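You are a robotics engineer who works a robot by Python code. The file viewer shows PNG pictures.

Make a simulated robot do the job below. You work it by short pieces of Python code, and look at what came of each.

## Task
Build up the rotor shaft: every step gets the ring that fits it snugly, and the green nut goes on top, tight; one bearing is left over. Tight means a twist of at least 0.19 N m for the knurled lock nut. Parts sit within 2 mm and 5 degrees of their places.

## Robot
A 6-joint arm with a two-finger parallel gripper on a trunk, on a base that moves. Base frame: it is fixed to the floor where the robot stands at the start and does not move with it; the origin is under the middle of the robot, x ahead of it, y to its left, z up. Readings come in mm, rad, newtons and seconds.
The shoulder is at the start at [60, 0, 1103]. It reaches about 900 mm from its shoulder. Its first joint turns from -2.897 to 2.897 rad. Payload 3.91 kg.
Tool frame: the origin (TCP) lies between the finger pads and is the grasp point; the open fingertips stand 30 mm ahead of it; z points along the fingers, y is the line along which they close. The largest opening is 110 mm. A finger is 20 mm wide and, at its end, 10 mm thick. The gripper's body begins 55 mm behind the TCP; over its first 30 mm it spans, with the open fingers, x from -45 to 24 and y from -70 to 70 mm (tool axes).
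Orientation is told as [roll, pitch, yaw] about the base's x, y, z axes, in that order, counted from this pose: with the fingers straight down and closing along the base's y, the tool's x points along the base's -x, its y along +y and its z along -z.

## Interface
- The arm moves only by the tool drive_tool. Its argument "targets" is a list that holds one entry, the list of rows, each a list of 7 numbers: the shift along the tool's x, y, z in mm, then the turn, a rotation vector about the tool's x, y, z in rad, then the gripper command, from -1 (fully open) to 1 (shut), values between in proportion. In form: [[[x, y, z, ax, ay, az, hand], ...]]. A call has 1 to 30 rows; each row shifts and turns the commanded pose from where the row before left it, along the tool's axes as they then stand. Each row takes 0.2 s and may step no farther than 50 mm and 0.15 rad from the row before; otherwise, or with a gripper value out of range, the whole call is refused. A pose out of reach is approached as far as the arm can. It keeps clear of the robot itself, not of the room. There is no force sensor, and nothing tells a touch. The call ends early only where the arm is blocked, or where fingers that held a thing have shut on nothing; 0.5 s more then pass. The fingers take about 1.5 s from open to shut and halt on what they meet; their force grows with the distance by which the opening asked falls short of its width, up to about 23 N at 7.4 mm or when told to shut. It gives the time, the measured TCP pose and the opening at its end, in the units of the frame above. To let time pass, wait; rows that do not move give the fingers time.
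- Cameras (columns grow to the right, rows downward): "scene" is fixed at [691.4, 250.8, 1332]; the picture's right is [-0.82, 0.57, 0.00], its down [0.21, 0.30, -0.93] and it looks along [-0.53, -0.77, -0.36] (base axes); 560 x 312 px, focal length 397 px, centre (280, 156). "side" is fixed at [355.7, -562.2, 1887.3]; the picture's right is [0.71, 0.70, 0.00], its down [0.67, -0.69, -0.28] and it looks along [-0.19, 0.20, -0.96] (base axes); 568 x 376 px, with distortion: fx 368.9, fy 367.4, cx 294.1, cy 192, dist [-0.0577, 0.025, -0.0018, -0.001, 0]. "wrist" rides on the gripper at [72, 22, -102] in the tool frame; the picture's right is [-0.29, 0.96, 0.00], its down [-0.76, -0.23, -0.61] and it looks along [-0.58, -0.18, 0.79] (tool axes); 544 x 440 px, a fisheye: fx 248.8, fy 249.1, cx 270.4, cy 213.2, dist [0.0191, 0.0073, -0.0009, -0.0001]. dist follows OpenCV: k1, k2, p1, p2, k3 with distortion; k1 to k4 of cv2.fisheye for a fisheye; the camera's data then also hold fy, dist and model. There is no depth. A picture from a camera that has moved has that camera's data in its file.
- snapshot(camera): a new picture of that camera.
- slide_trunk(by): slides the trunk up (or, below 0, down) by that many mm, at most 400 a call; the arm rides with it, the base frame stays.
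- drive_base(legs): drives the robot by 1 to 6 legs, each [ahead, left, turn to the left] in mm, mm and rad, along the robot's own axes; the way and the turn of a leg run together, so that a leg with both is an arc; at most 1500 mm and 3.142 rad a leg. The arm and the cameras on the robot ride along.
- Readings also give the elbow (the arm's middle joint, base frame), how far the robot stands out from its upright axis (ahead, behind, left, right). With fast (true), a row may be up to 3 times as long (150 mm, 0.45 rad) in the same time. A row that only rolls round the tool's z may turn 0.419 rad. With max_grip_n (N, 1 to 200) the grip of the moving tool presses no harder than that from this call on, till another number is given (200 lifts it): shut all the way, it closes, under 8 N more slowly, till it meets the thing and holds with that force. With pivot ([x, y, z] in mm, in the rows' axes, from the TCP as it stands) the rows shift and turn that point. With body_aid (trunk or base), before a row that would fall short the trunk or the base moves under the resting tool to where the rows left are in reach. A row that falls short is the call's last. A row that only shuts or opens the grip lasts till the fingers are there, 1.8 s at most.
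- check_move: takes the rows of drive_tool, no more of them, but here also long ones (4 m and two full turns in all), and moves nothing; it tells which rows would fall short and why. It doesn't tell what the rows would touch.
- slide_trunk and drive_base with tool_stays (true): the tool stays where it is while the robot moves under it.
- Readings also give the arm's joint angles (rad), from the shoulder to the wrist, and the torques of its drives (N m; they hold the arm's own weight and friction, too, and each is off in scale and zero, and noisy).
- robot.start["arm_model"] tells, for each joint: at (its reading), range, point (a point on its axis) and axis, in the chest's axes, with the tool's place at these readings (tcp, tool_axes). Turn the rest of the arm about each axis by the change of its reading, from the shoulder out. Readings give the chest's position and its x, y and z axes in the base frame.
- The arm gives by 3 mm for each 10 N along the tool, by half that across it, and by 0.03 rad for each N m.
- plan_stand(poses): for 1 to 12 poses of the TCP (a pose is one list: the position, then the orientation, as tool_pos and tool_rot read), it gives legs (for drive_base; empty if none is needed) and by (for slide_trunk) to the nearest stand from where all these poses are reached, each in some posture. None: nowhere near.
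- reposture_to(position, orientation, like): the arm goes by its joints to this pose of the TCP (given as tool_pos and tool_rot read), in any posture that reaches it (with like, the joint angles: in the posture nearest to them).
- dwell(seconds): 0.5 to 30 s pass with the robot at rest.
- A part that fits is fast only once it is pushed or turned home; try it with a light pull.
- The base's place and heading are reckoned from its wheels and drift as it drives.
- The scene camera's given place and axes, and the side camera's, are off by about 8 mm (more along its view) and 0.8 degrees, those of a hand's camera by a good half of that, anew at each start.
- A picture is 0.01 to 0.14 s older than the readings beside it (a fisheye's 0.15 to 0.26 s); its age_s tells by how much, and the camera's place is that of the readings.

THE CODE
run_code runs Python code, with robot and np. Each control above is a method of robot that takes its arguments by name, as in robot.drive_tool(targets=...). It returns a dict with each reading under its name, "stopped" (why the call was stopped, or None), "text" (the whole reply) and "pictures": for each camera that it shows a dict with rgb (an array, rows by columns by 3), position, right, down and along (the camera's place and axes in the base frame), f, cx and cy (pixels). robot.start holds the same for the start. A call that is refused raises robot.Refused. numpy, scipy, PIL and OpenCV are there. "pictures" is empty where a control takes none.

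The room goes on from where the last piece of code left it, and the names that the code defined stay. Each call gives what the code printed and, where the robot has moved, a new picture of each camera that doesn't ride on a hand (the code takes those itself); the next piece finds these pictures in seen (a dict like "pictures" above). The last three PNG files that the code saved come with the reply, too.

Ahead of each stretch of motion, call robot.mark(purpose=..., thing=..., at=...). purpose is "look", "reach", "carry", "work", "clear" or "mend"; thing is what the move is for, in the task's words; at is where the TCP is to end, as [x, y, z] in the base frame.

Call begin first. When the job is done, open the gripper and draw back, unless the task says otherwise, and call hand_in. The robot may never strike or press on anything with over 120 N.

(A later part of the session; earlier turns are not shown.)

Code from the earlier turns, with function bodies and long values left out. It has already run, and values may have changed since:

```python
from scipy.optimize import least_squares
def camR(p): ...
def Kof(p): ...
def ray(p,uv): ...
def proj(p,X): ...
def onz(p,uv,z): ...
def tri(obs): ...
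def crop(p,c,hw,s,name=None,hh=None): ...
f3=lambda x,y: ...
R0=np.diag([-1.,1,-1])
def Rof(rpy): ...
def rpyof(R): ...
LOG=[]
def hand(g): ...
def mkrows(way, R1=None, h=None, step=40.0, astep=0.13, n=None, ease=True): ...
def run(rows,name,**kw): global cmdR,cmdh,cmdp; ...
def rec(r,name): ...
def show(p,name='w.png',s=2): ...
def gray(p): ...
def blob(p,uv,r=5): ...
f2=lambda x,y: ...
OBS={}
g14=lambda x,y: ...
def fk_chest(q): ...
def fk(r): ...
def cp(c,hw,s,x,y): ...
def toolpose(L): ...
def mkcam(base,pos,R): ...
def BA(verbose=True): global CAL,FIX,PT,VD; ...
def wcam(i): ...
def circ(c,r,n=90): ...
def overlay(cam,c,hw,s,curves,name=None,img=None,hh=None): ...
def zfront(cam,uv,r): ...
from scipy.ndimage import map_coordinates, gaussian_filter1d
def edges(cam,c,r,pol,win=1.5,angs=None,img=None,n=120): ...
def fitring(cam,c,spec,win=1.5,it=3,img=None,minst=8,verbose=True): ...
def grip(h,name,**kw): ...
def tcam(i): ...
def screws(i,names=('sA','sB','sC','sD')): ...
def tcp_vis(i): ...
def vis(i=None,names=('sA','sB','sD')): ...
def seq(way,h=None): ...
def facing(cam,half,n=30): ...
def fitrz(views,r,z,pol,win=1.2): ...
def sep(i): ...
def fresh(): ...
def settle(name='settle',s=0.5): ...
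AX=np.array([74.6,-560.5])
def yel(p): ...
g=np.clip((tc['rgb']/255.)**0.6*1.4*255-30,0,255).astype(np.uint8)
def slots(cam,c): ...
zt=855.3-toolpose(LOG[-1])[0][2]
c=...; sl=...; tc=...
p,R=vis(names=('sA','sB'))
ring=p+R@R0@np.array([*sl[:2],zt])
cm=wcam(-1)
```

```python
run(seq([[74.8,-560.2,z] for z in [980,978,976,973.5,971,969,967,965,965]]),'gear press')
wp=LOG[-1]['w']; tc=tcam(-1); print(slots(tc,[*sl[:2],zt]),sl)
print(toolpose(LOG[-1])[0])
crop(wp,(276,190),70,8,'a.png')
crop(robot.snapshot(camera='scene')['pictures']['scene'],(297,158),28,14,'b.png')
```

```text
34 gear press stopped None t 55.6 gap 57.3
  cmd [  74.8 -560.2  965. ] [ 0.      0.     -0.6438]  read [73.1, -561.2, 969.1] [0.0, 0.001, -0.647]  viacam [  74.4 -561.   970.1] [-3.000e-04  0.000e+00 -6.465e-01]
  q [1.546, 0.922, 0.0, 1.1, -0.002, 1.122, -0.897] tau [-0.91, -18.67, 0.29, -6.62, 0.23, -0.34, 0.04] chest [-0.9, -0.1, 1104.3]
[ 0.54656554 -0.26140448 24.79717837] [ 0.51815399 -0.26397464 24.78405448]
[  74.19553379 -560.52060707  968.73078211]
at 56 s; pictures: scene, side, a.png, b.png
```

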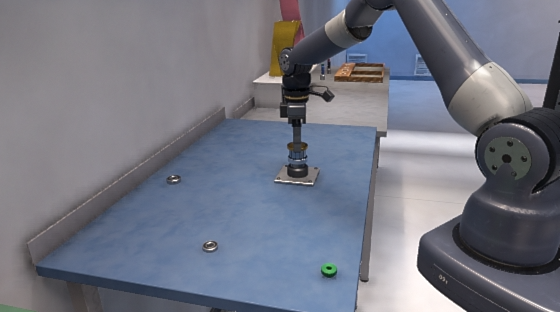

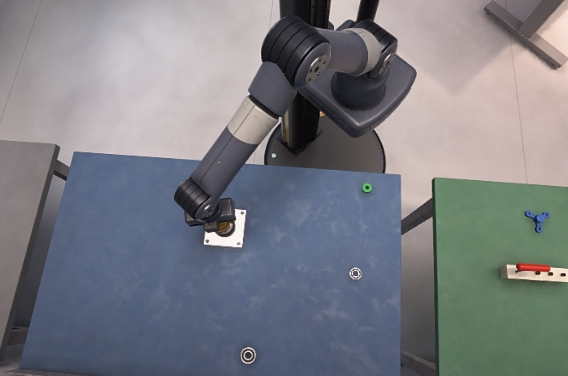

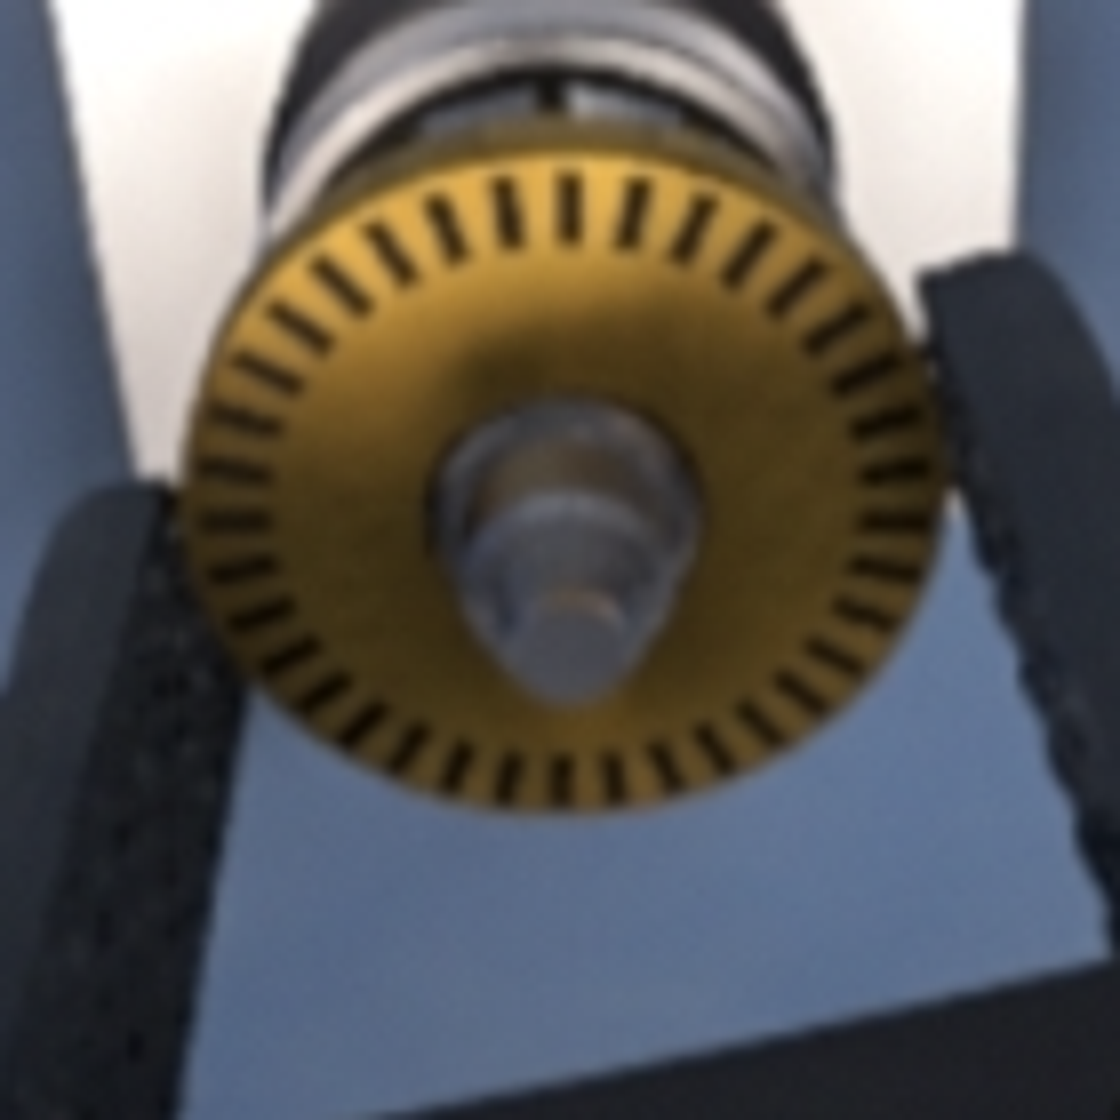

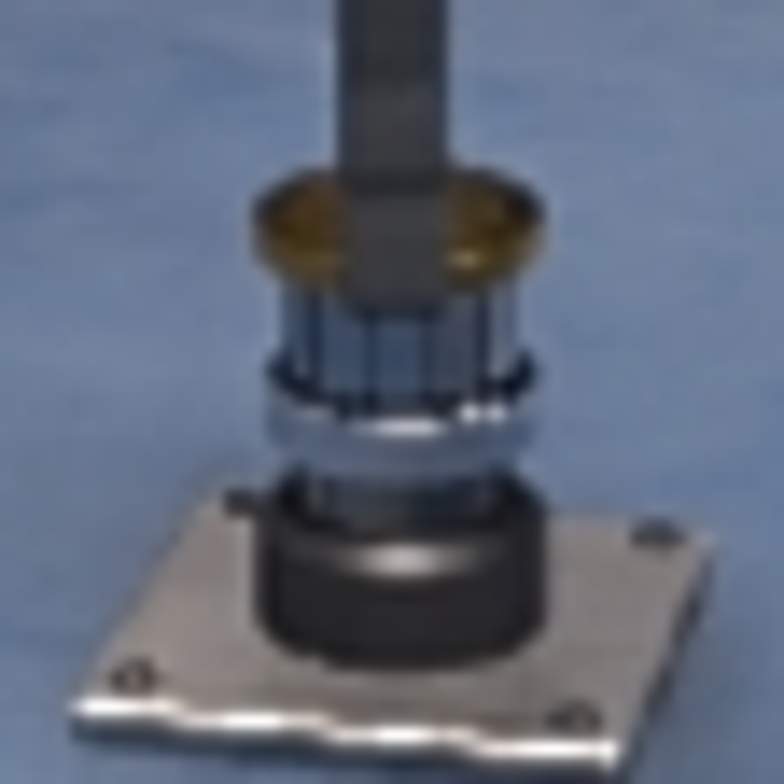

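```python
robot.mark(purpose='clear',thing='brass disc',at=[74.6,-560.5,995])
rows=seq([[74.6,-560.4,967.5]])+[[0,0,0,0,0,0,hand(72)]]+[[0,0,-12,0,0,0,hand(72)],[0,0,-16,0,0,0,hand(72)]]
run(rows,'gear clear'); iclear=len(LOG)-1
robot.mark(purpose='reach',thing='small bearing',at=[423.3,-397.7,880])
rows=mkrows([[88,-556,1010],[140,-532,1012],[360,-427,955],[423.3,-397.7,908]],h=hand(54),step=45)
run(rows,'above small')
wp=settle(); cm=wcam(-1)
c,rs=fitring(cm,PT['smallB'],[(15.8,-1),(13.5,1),(10.1,-1),(7.5,1)],win=1.3,minst=4)
overlay(cm,proj(cm,c),40,12,[circ(c,r) for r in rs],'a.png'); show(wp)
crop(LOG[iclear]['w'],(276,160),70,8,'b.png')
print(toolpose(LOG[-1])[0])
```

```text
35 gear clear stopped None t 57.1 gap 72.3
  cmd [  74.6 -560.4  995.5] [ 0.      0.     -0.6438]  read [74.7, -561.2, 995.1] [0.0, 0.001, -0.647]  viacam [  75.6 -562.3  994.8] [ 0.0014  0.0017 -0.6478]
  q [1.543, 0.885, 0.0, 1.079, -0.002, 1.178, -0.895] tau [-0.08, -22.63, 0.17, -7.92, -0.11, 0.21, 0.02] chest [-0.2, -1.3, 1103.7]
36 above small stopped None t 60.7 gap 54.4
  cmd [ 423.3 -397.7  908. ] [ 0.      0.     -0.6438]  read [423.1, -399.9, 910.2] [0.002, 0.001, -0.647]  viacam [ 424.1 -398.3  910.8] [ 0.0011  0.0021 -0.648 ]
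  q [0.834, 0.967, 0.0, 1.223, 0.0, 0.955, -0.188] tau [-0.12, -23.37, 0.65, -6.89, -0.1, 0.16, 0.02] chest [1.6, -0.6, 1103.4]
37 settle stopped None t 61.2 gap 54.4
  cmd [ 423.3 -397.7  908. ] [ 0.      0.     -0.6438]  read [423.0, -400.0, 910.2] [0.0, 0.001, -0.647]  viacam [ 424.  -398.4  910.8] [ 0.0009  0.002  -0.6481]
  q [0.834, 0.967, 0.0, 1.223, 0.0, 0.955, -0.188] tau [-0.52, -23.16, 0.42, -6.82, -0.11, 0.12, 0.07] chest [1.6, -0.6, 1103.4]
centre [ 423.44 -397.87  855.47] diam [32.   27.36 19.69 14.7 ] n [104, 120, 119, 120] mad 0.112
[ 422.57663633 -398.52898816  909.75103617]
at 61 s; pictures: scene, side, a.png, w.png, b.png
```

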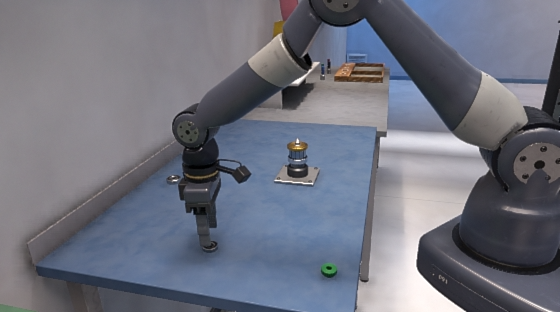

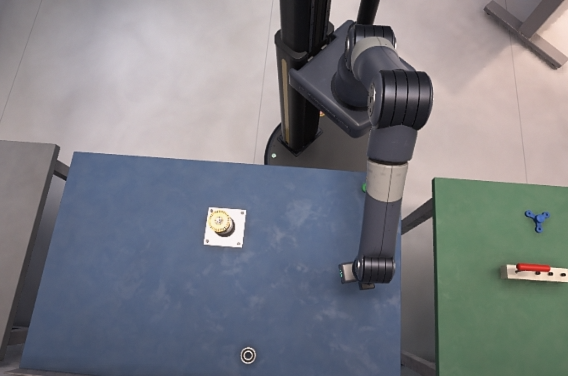

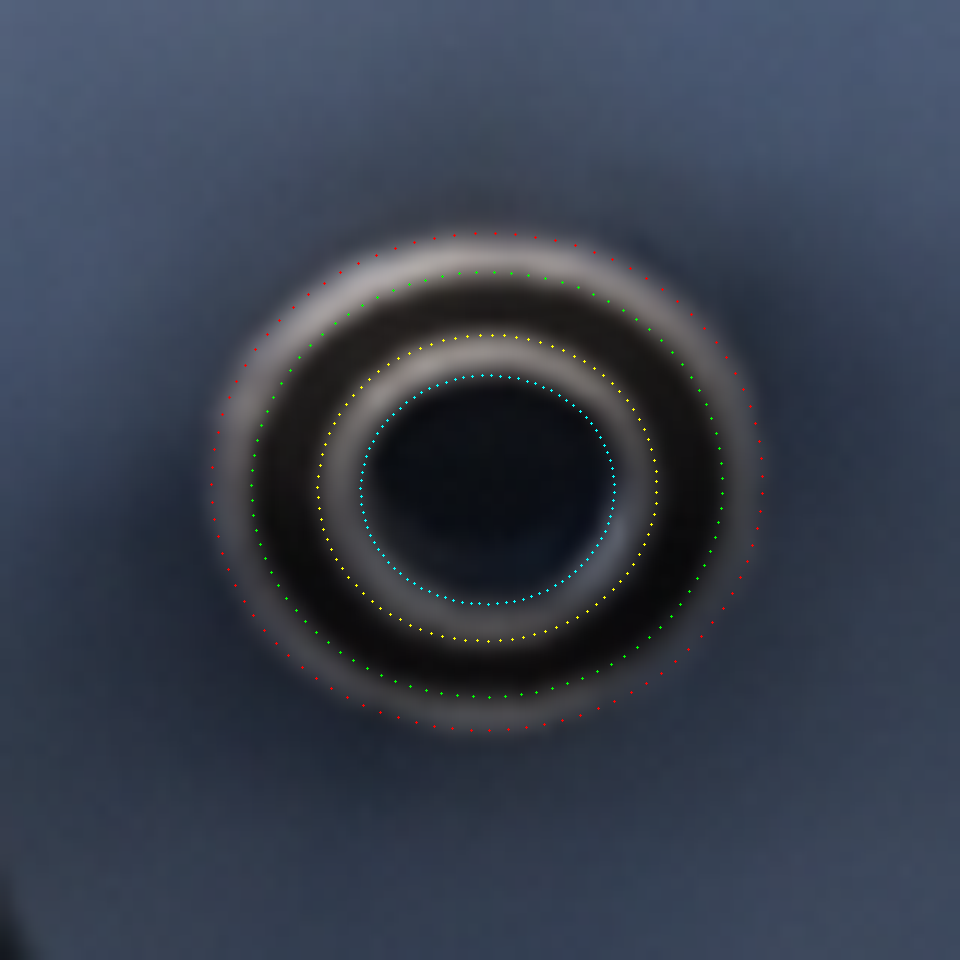

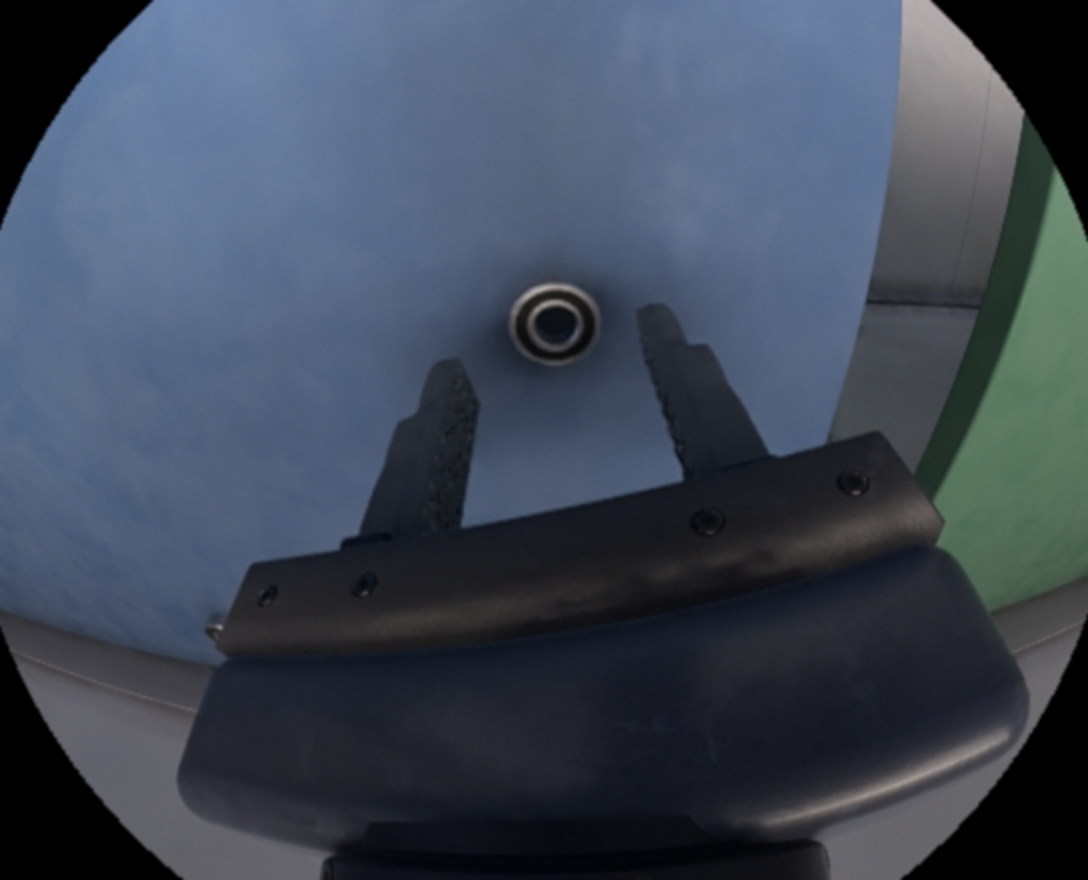

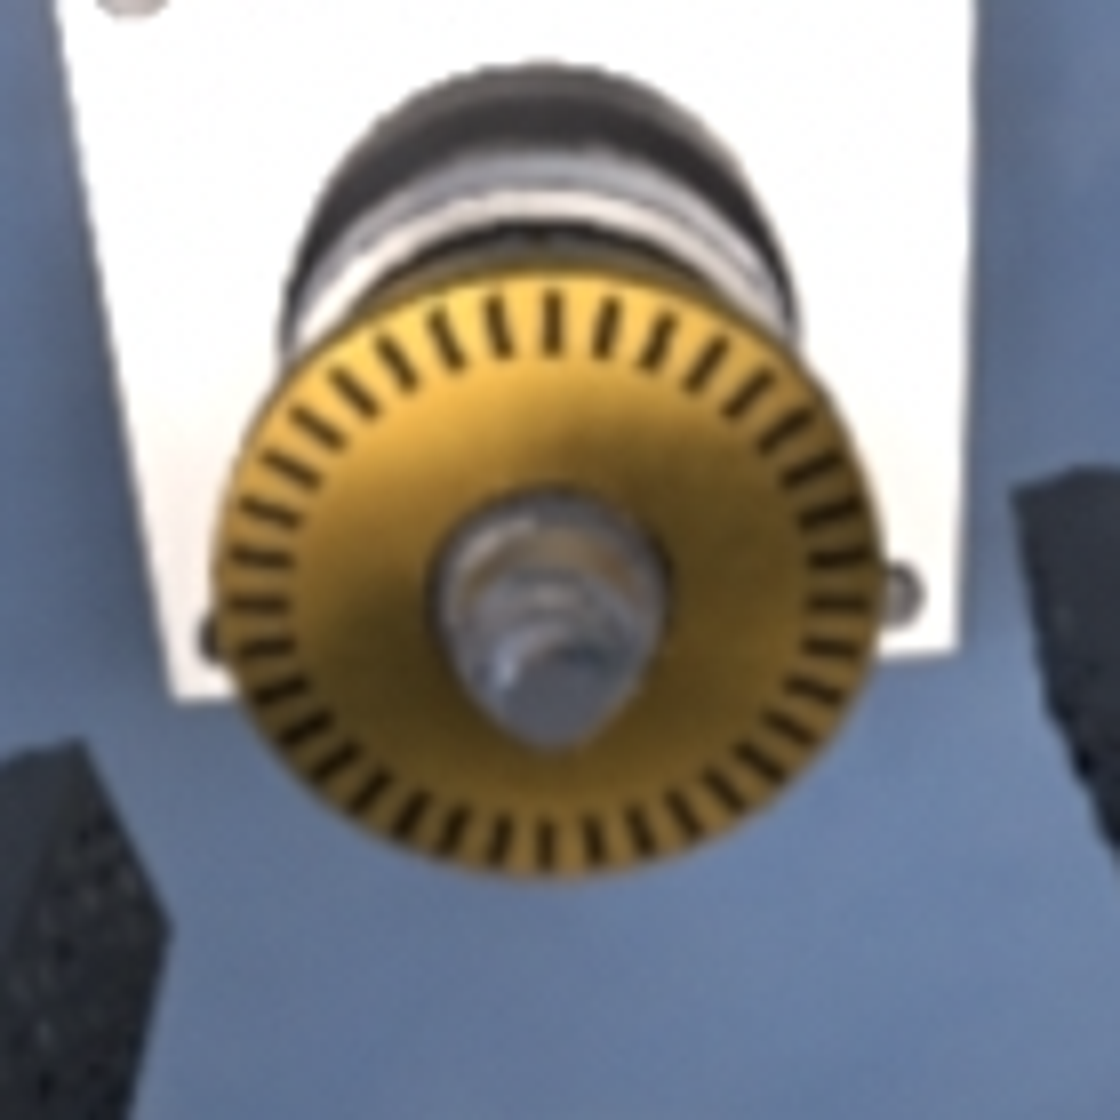

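```python
OBS[37]={'smallB':proj(cm,c)}
run(mkrows([[423.8,-397.5,880.0]],step=11),'at small')
p=toolpose(LOG[-1])[0]; print(p)
zt=855.8-p[2]
c,rs=fitring(tcam(-1),[0,0,zt],[(13.6,1),(9.9,-1)],win=1.6,minst=4)
if abs(c[0])<1.8 and p[2]<881.6:
    grip(1,'grip small'); p=toolpose(LOG[-1])[0]; print(p); zt=855.8-p[2]
    c,rs=fitring(tcam(-1),[0,0,zt],[(13.6,1),(9.9,-1)],win=1.6,minst=4)
crop(LOG[-1]['w'],(276,180),70,7,'a.png')
```

```text
38 at small stopped None t 62.4 gap 54.4
  cmd [ 423.8 -397.5  880. ] [ 0.      0.     -0.6438]  read [423.0, -398.5, 880.5] [0.0, 0.001, -0.647]  viacam [ 424.6 -397.3  881.3] [-0.0009  0.0007 -0.6486]
  q [0.831, 1.021, 0.0, 1.222, 0.0, 0.901, -0.183] tau [-0.68, -23.22, 0.53, -6.41, -0.08, 0.04, 0.13] chest [1.6, -0.6, 1103.4]
[ 423.59582526 -397.5190051   880.6307705 ]
centre [  0.    -0.44 -24.83] diam [27.42 19.69] n [120, 120] mad 0.051
39 grip small stopped None t 63.3 gap 30.8
  cmd [ 423.8 -397.5  880. ] [ 0.      0.     -0.6438]  read [423.1, -398.8, 880.8] [0.0, 0.003, -0.647]  viacam [ 424.7 -397.6  881.5] [-0.0012  0.0019 -0.6486]
  q [0.831, 1.021, 0.0, 1.22, 0.0, 0.904, -0.183] tau [0.32, -23.02, 0.27, -5.73, -0.07, 0.17, 0.03] chest [1.5, -0.5, 1103.4]
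[ 423.76211756 -397.76632002  881.10779726]
centre [  0.61  -0.37 -25.31] diam [27.54 19.83] n [120, 120] mad 0.053
at 63 s; pictures: scene, side, a.png
```

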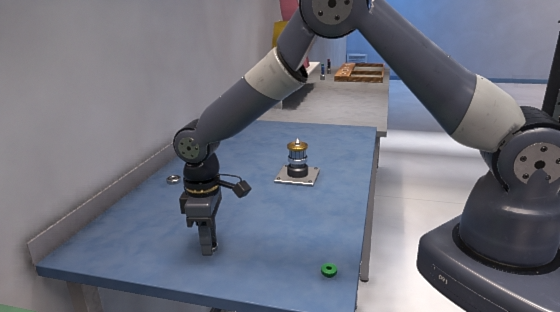

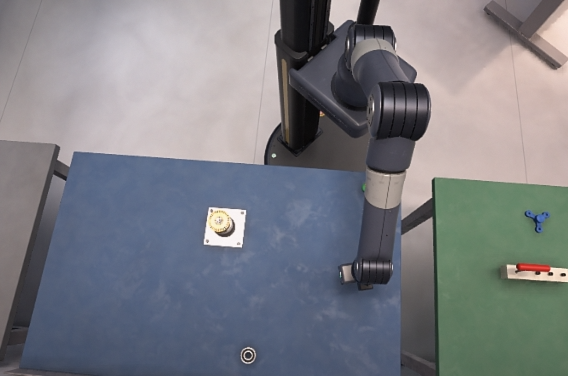

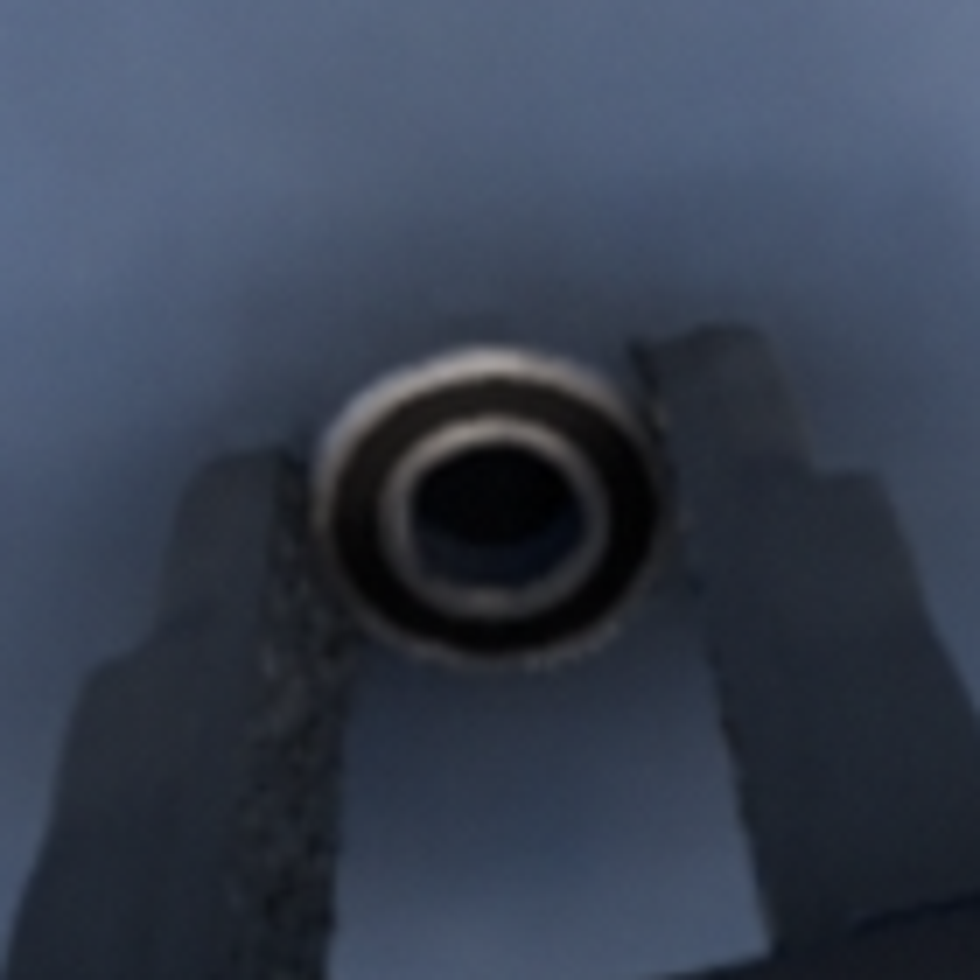

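```python
zt=-24.8
robot.mark(purpose='carry',thing='small bearing',at=[74.6,-560.5,980])
run(mkrows([[419,-400,914],[290,-462,997],[115,-543,1018],[74.7,-560.4,1002]],step=42),'small above')
wp=settle()
c,rs=fitring(tcam(-1),[0,0,zt],[(13.6,1),(9.9,-1)],win=1.6,minst=4)
p,R=vis(names=('sA','sB')); ring=p+R@R0@c; print('ring',ring)
cm=wcam(-1); print('disc',slots(cm,[*AX,944]))
overlay(cm,proj(cm,[*AX,962]),60,9,[circ([*AX,962.9],3.5,30),circ([*ring[:2],962.9],3.5,30),circ(ring,7.6,50)],'a.png')
```

```text
40 small above stopped None t 67.3 gap 30.8
  cmd [  74.7 -560.4 1002. ] [ 0.      0.     -0.6438]  read [71.6, -563.3, 1001.7] [0.002, 0.003, -0.647]  viacam [  73.2 -562.3 1002. ] [ 0.0007  0.0033 -0.6469]
  q [1.548, 0.878, 0.0, 1.066, -0.003, 1.199, -0.901] tau [-0.57, -23.4, 0.53, -7.76, -0.14, 0.07, 0.08] chest [-1.0, -1.1, 1102.4]
41 settle stopped None t 67.8 gap 30.8
  cmd [  74.7 -560.4 1002. ] [ 0.      0.     -0.6438]  read [71.7, -563.2, 1001.7] [0.002, 0.003, -0.647]  viacam [  73.3 -562.3 1001.9] [ 0.001   0.0034 -0.6469]
  q [1.548, 0.878, 0.0, 1.066, -0.002, 1.199, -0.901] tau [-0.33, -22.77, 0.39, -7.94, -0.09, 0.11, 0.08] chest [-1.0, -1.1, 1102.4]
centre [  0.46  -0.28 -24.8 ] diam [27.82 19.59] n [107, 119] mad 0.156
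  sA [-0.14 -0.58  0.  ] [4.74];  sB [-0.42 -0.41  0.  ] [4.65];
  vis tcp [  73.19 -562.   1002.56] kin [  73.01 -562.31 1002.55] shaft [  74.11 -560.52  858.77] [  74.65 -560.53  962.91]
ring [  73.33584531 -562.43198038  977.76127518]
disc [  74.43506016 -560.48986057   24.48558872]
at 68 s; pictures: scene, side, a.png
```

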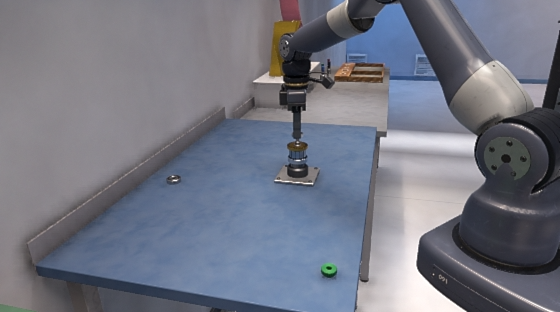

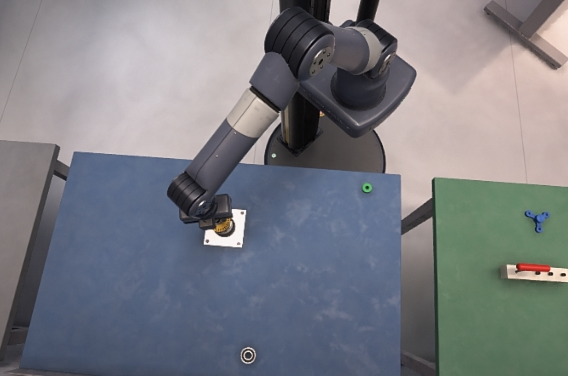

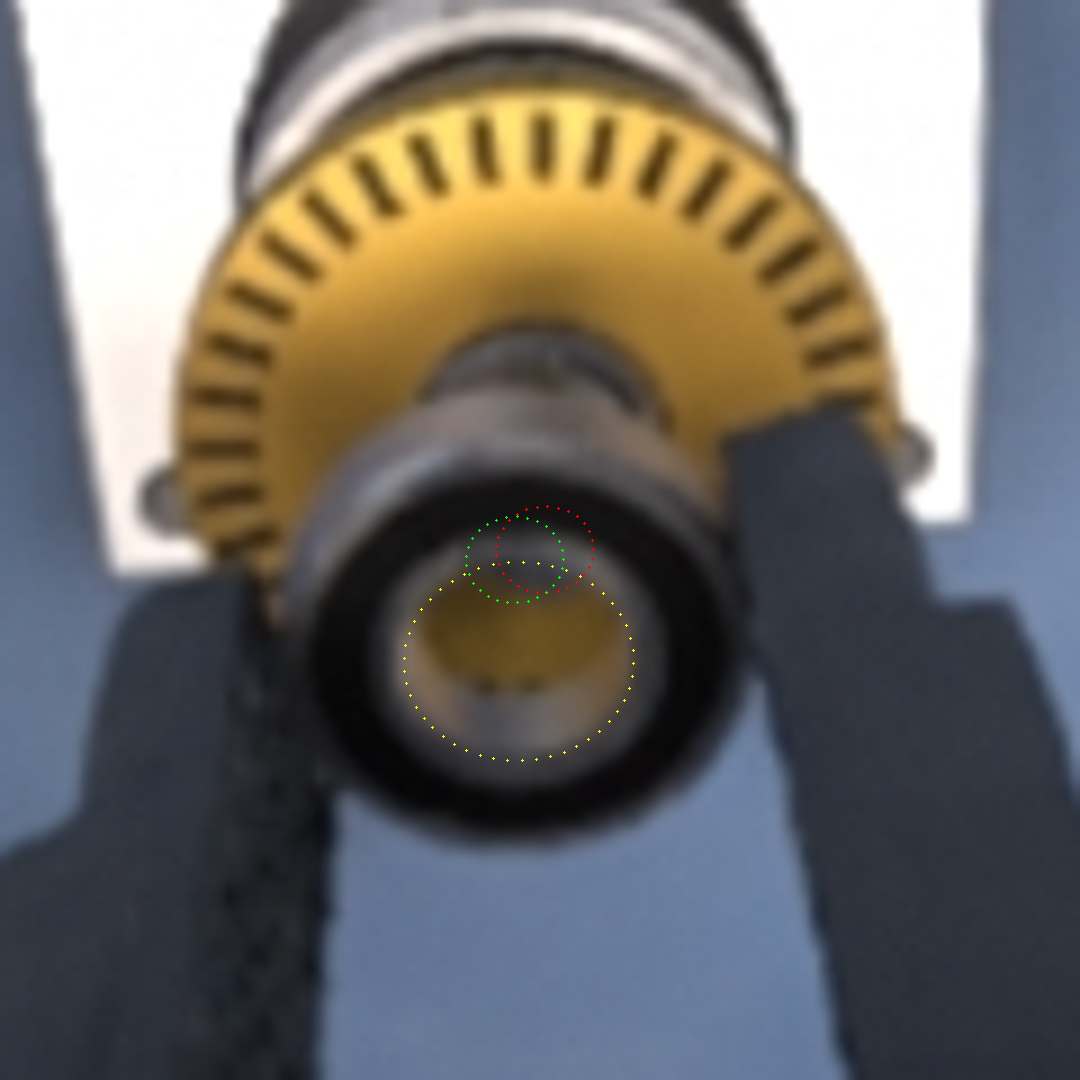

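```python
run(seq([[75.1,-559.7,1000],[75.2,-559.5,997],[75.2,-559.5,994],[75.2,-559.5,991]]),'small over thread')
wp=settle()
p,R=vis(names=('sA','sB')); ring=p+R@R0@np.array([.4,-.3,zt]); print('ring',ring)
cm=wcam(-1)
overlay(cm,proj(cm,[*AX,962]),45,12,[circ([*AX,962.9],3.5,30),circ([*ring[:2],962.9],3.5,30),circ(ring,7.6,50)],'a.png')
```

```text
42 small over thread stopped None t 69.1 gap 30.8
  cmd [  75.2 -559.5  991. ] [ 0.      0.     -0.6438]  read [72.6, -561.0, 991.2] [0.002, 0.003, -0.647]  viacam [  74.6 -559.4  992.3] [ 0.0009  0.004  -0.6485]
  q [1.545, 0.888, 0.0, 1.086, -0.002, 1.171, -0.897] tau [-0.59, -23.05, 0.38, -8.34, -0.12, 0.0, 0.13] chest [-1.0, -1.1, 1102.4]
43 settle stopped None t 69.6 gap 30.8
  cmd [  75.2 -559.5  991. ] [ 0.      0.     -0.6438]  read [72.7, -561.2, 991.3] [0.002, 0.003, -0.647]  viacam [  74.7 -559.5  992.3] [ 5.000e-04  3.700e-03 -6.485e-01]
  q [1.545, 0.888, 0.0, 1.086, -0.002, 1.171, -0.897] tau [-0.33, -23.15, 0.53, -7.96, -0.13, 0.16, 0.08] chest [-1.0, -1.1, 1102.4]
  sA [-0.46  0.31  0.  ] [4.86];  sB [-0.42  0.27  0.  ] [4.91];
  vis tcp [  74.81 -560.    991.46] kin [  74.52 -559.81  991.42] shaft [  74.08 -560.49  858.76] [  74.63 -560.51  962.9 ]
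ring [  74.90026712 -560.39218444  966.65531965]
at 70 s; pictures: scene, side, a.png
```

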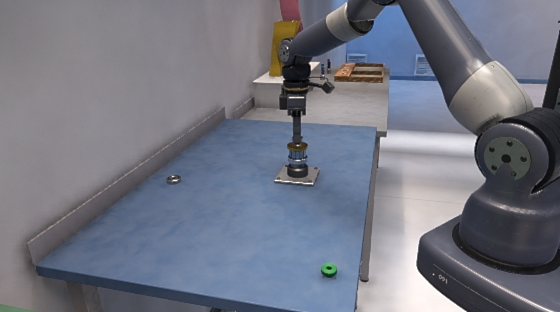

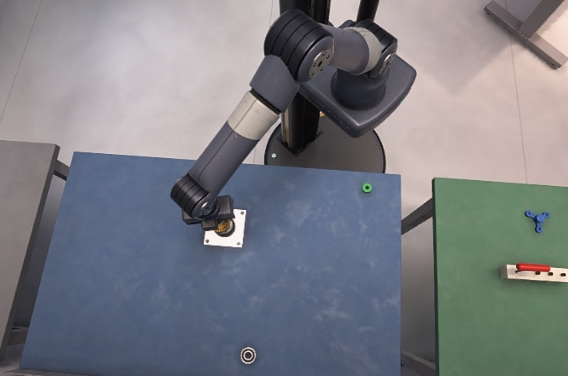

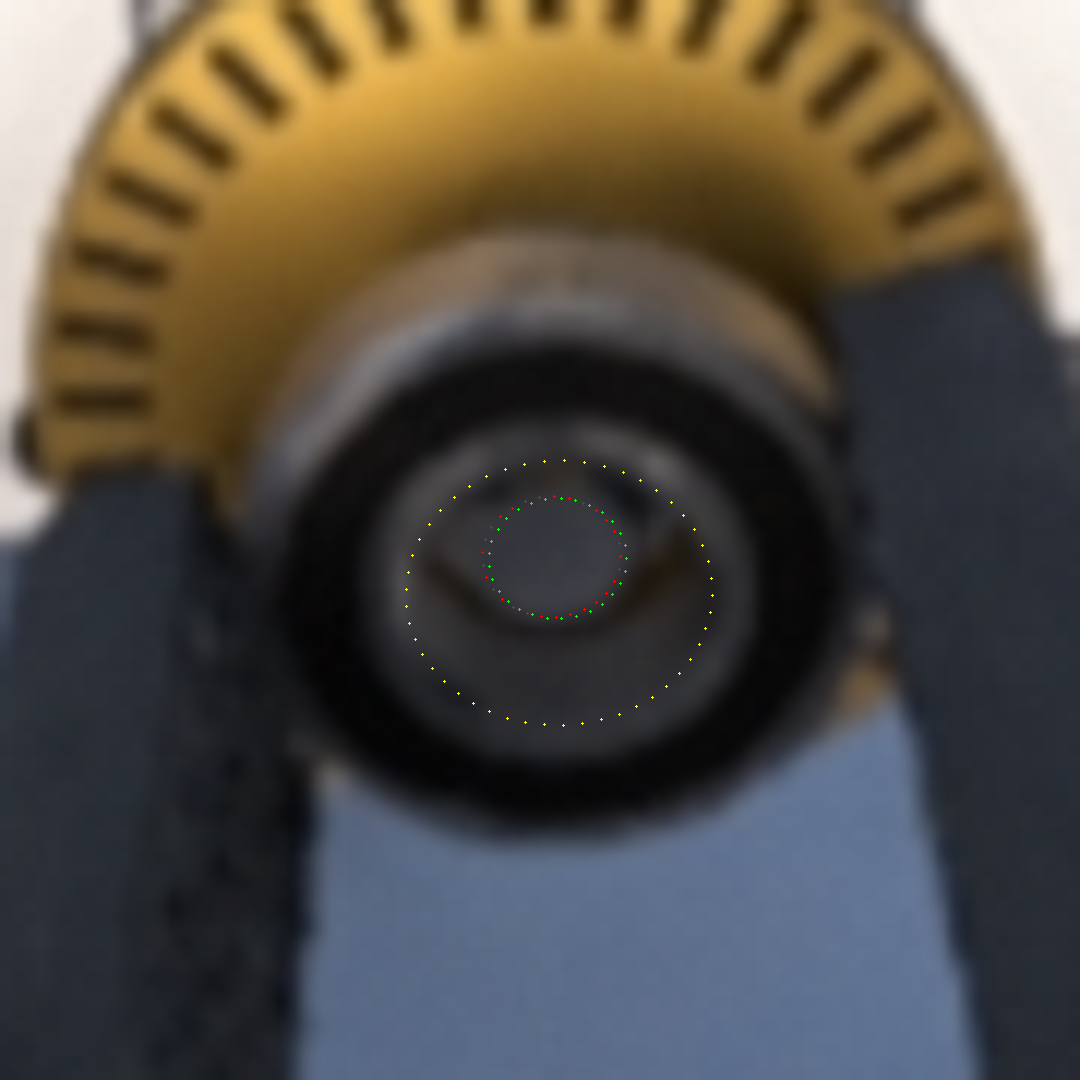

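```python
run(seq([[75.1,-559.8,z] for z in [989,987,985,983,981,979,977.5,976,976]]),'small press')
wp=LOG[-1]['w']
c,rs=fitring(tcam(-1),[0,0,zt],[(13.6,1),(9.9,-1)],win=1.6,minst=4)
print(toolpose(LOG[-1])[0])
def bright(p): return np.clip((p['rgb']/255.)**0.7*1.5*255-30,0,255).astype(np.uint8)
crop(bright(wp),(276,185),50,10,'a.png')
crop(robot.snapshot(camera='scene')['pictures']['scene'],(297,158),28,14,'b.png')
```

```text
44 small press stopped None t 71.4 gap 30.8
  cmd [  75.1 -559.8  976. ] [ 0.      0.     -0.6438]  read [73.6, -561.8, 980.9] [0.0, 0.003, -0.647]  viacam [  75.5 -561.6  980.1] [ 0.0009  0.0029 -0.6475]
  q [1.545, 0.906, 0.0, 1.091, -0.003, 1.147, -0.895] tau [-0.99, -18.07, 0.52, -6.09, 0.04, -0.02, 0.1] chest [-0.5, -0.6, 1103.5]
centre [  0.35  -0.3  -24.8 ] diam [27.65 19.65] n [120, 114] mad 0.098
[  74.66084279 -560.92877726  980.11960347]
at 71 s; pictures: scene, side, a.png, b.png
```

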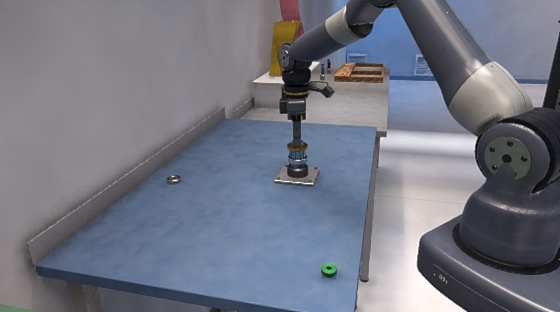

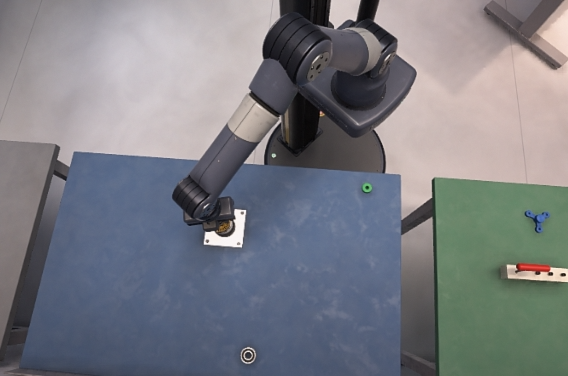

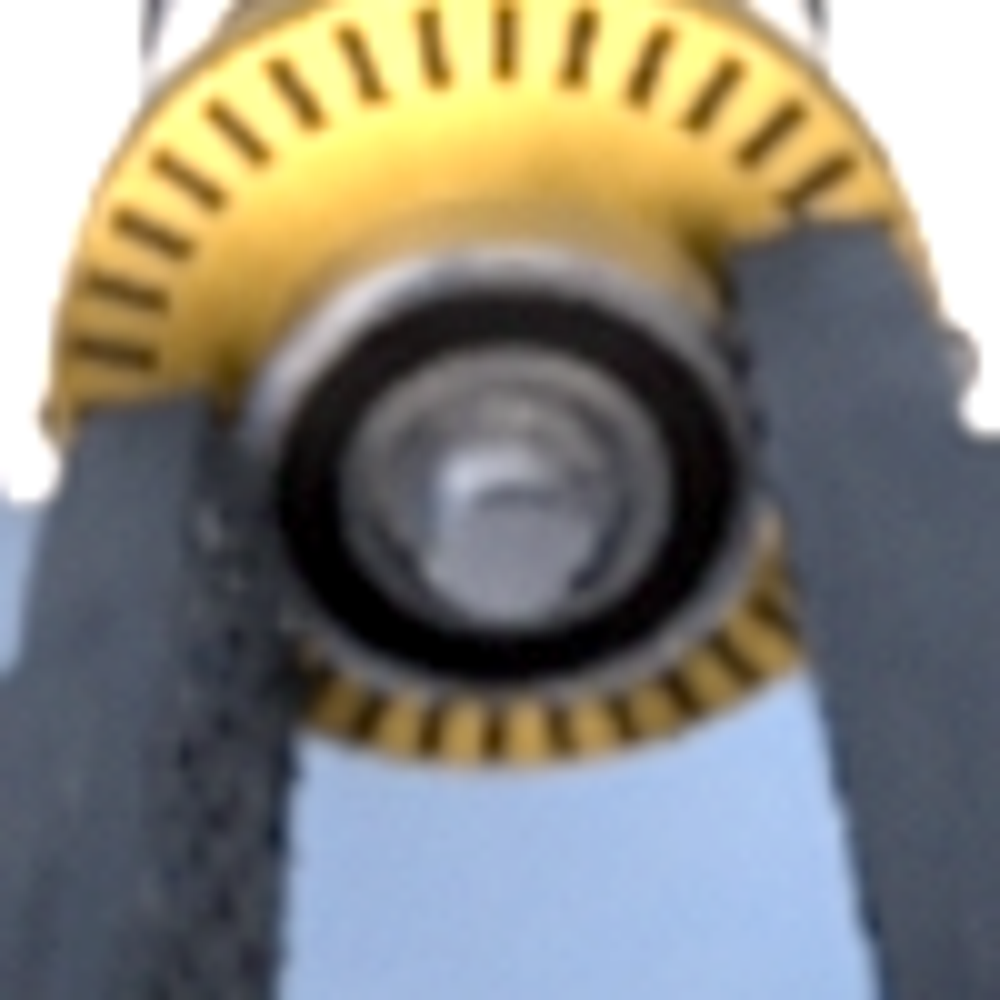

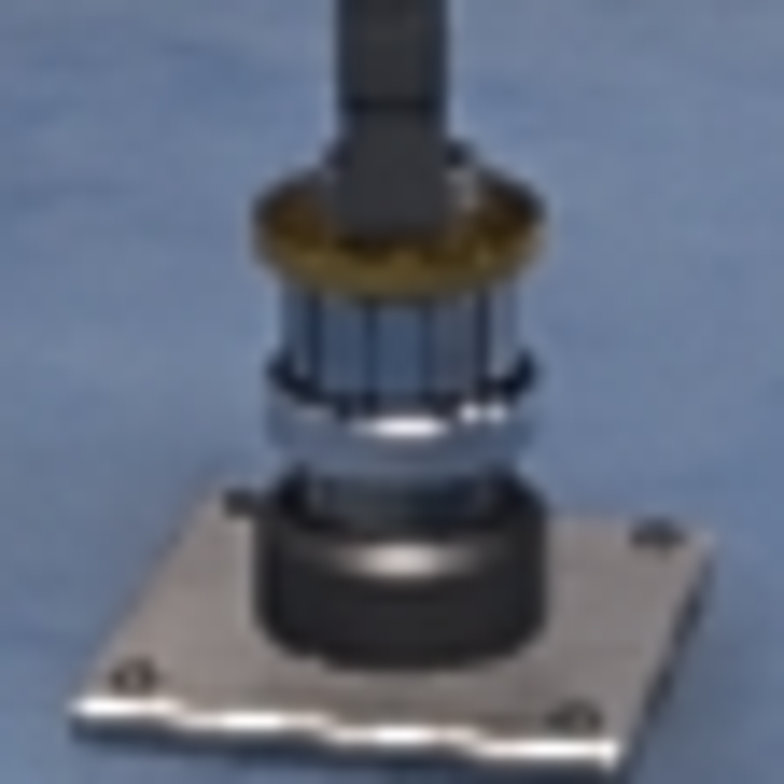

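```python
cs_,cd_=FIX['scene'],FIX['side']
print(tri([(cs_,f3(1268,712)),(cd_,f3(1070,385))]))
for uv in [(870,210),(1065,412),(1085,400),(1170,335),(1225,275),(1249,220)]: print(onz(cd_,f3(*uv),925).round(0))
print(PT['nut'])
cN,rN=fitring(FIX[2],PT['nut'],[(14.5,-1),(5.3,1)],win=2,img=FIX[2]['rgb'][...,1].astype(float))
for yw in [0.5,0.9,1.3,-0.3]:
    rows=mkrows([[74.6,-560.5,1005],[110,-510,1012],[255,-255,955],[281.6,-192,912]],Rof([0,0,yw]),h=hand(54),step=48,astep=0.145)
    print(yw,len(rows),robot.check_move(targets=[rows+[[0,0,31,0,0,0,hand(54)]]])['text'])
```

```text
(array([145.77148061, -99.93005027, 919.96155827]), [array([-0.9,  0.3]), array([-0. , -0.5])])
[-124. -100.  925.]
[ 163. -128.  925.]
[ 169. -105.  925.]
[181.   5. 925.]
[177.  95. 925.]
[154. 161. 925.]
[ 281.96072674 -191.92035019  859.63978764]
centre [ 281.9  -192.23  859.64] diam [27.71 10.87] n [120, 120] mad 0.098
0.5 13 every row is in reach
0.9 14 every row is in reach
1.3 17 every row is in reach
-0.3 13 every row is in reach
at 71 s; pictures: scene, side
```

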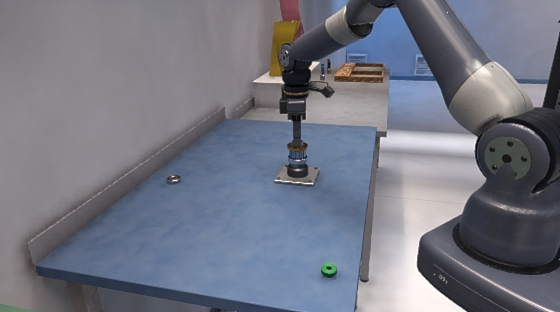

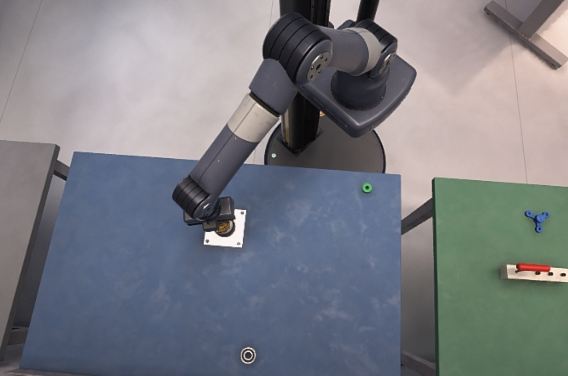

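```python
robot.mark(purpose='clear',thing='small bearing',at=[74.8,-560.3,1003])
rows=seq([[74.8,-560.3,979]])+[[0,0,0,0,0,0,hand(50)]]+[[0,0,-10,0,0,0,hand(50)],[0,0,-14,0,0,0,hand(50)]]
run(rows,'small clear'); iclear=len(LOG)-1
robot.mark(purpose='reach',thing='green nut',at=[281.9,-192,881])
rows=mkrows([[95,-535,1014],[215,-340,985],[272,-215,940],[281.9,-192,910]],Rof([0,0,0.9]),step=45,astep=0.145)
run(rows,'above nut')
wp=settle(); cm=wcam(-1)
def grn(p): a=p['rgb'].astype(float); return a[...,1]-0.5*a[...,2]
c,rs=fitring(cm,PT['nut'],[(14,-1),(5.3,1)],win=2.5,minst=4,img=grn(cm))
overlay(cm,proj(cm,c),40,12,[circ(c,r) for r in rs]+[circ([*c[:2],846.6],rs[0])],'a.png'); show(wp)
crop(LOG[iclear]['w'],(276,160),60,9,'b.png')
print(toolpose(LOG[-1])[0])
```

```text
45 small clear stopped None t 73.0 gap 50.0
  cmd [  74.8 -560.3 1003. ] [ 0.      0.     -0.6438]  read [73.4, -562.0, 1003.0] [0.002, 0.003, -0.647]  viacam [  74.7 -562.  1004.3] [-0.0014  0.0016 -0.6468]
  q [1.545, 0.874, 0.0, 1.07, -0.003, 1.199, -0.897] tau [-0.19, -22.58, 0.47, -7.75, -0.11, 0.15, 0.02] chest [-0.4, -1.1, 1103.4]
46 above nut stopped None t 76.8 gap 50.0
  cmd [ 281.9 -192.   910. ] [0.  0.  0.9]  read [284.0, -194.6, 909.1] [0.002, 0.002, 0.897]  viacam [ 284.4 -193.8  909.1] [3.500e-03 4.000e-04 8.968e-01]
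  q [0.716, 0.564, 0.0, 2.105, -0.003, 0.476, -1.611] tau [0.16, -13.44, 0.41, -4.06, -0.03, 0.03, 0.04] chest [1.9, -0.1, 1104.2]
47 settle stopped None t 77.3 gap 50.0
  cmd [ 281.9 -192.   910. ] [0.  0.  0.9]  read [284.0, -194.6, 909.1] [0.002, 0.002, 0.897]  viacam [ 284.5 -193.7  909.1] [3.400e-03 5.000e-04 8.964e-01]
  q [0.716, 0.564, 0.0, 2.105, -0.003, 0.476, -1.609] tau [-0.18, -13.76, 0.51, -4.0, -0.12, 0.09, 0.08] chest [1.9, -0.1, 1104.2]
centre [ 282.65 -191.53  859.64] diam [27.78 10.81] n [120, 120] mad 0.102
[ 283.25835484 -193.66320491  908.84563503]
at 77 s; pictures: scene, side, a.png, w.png, b.png
```

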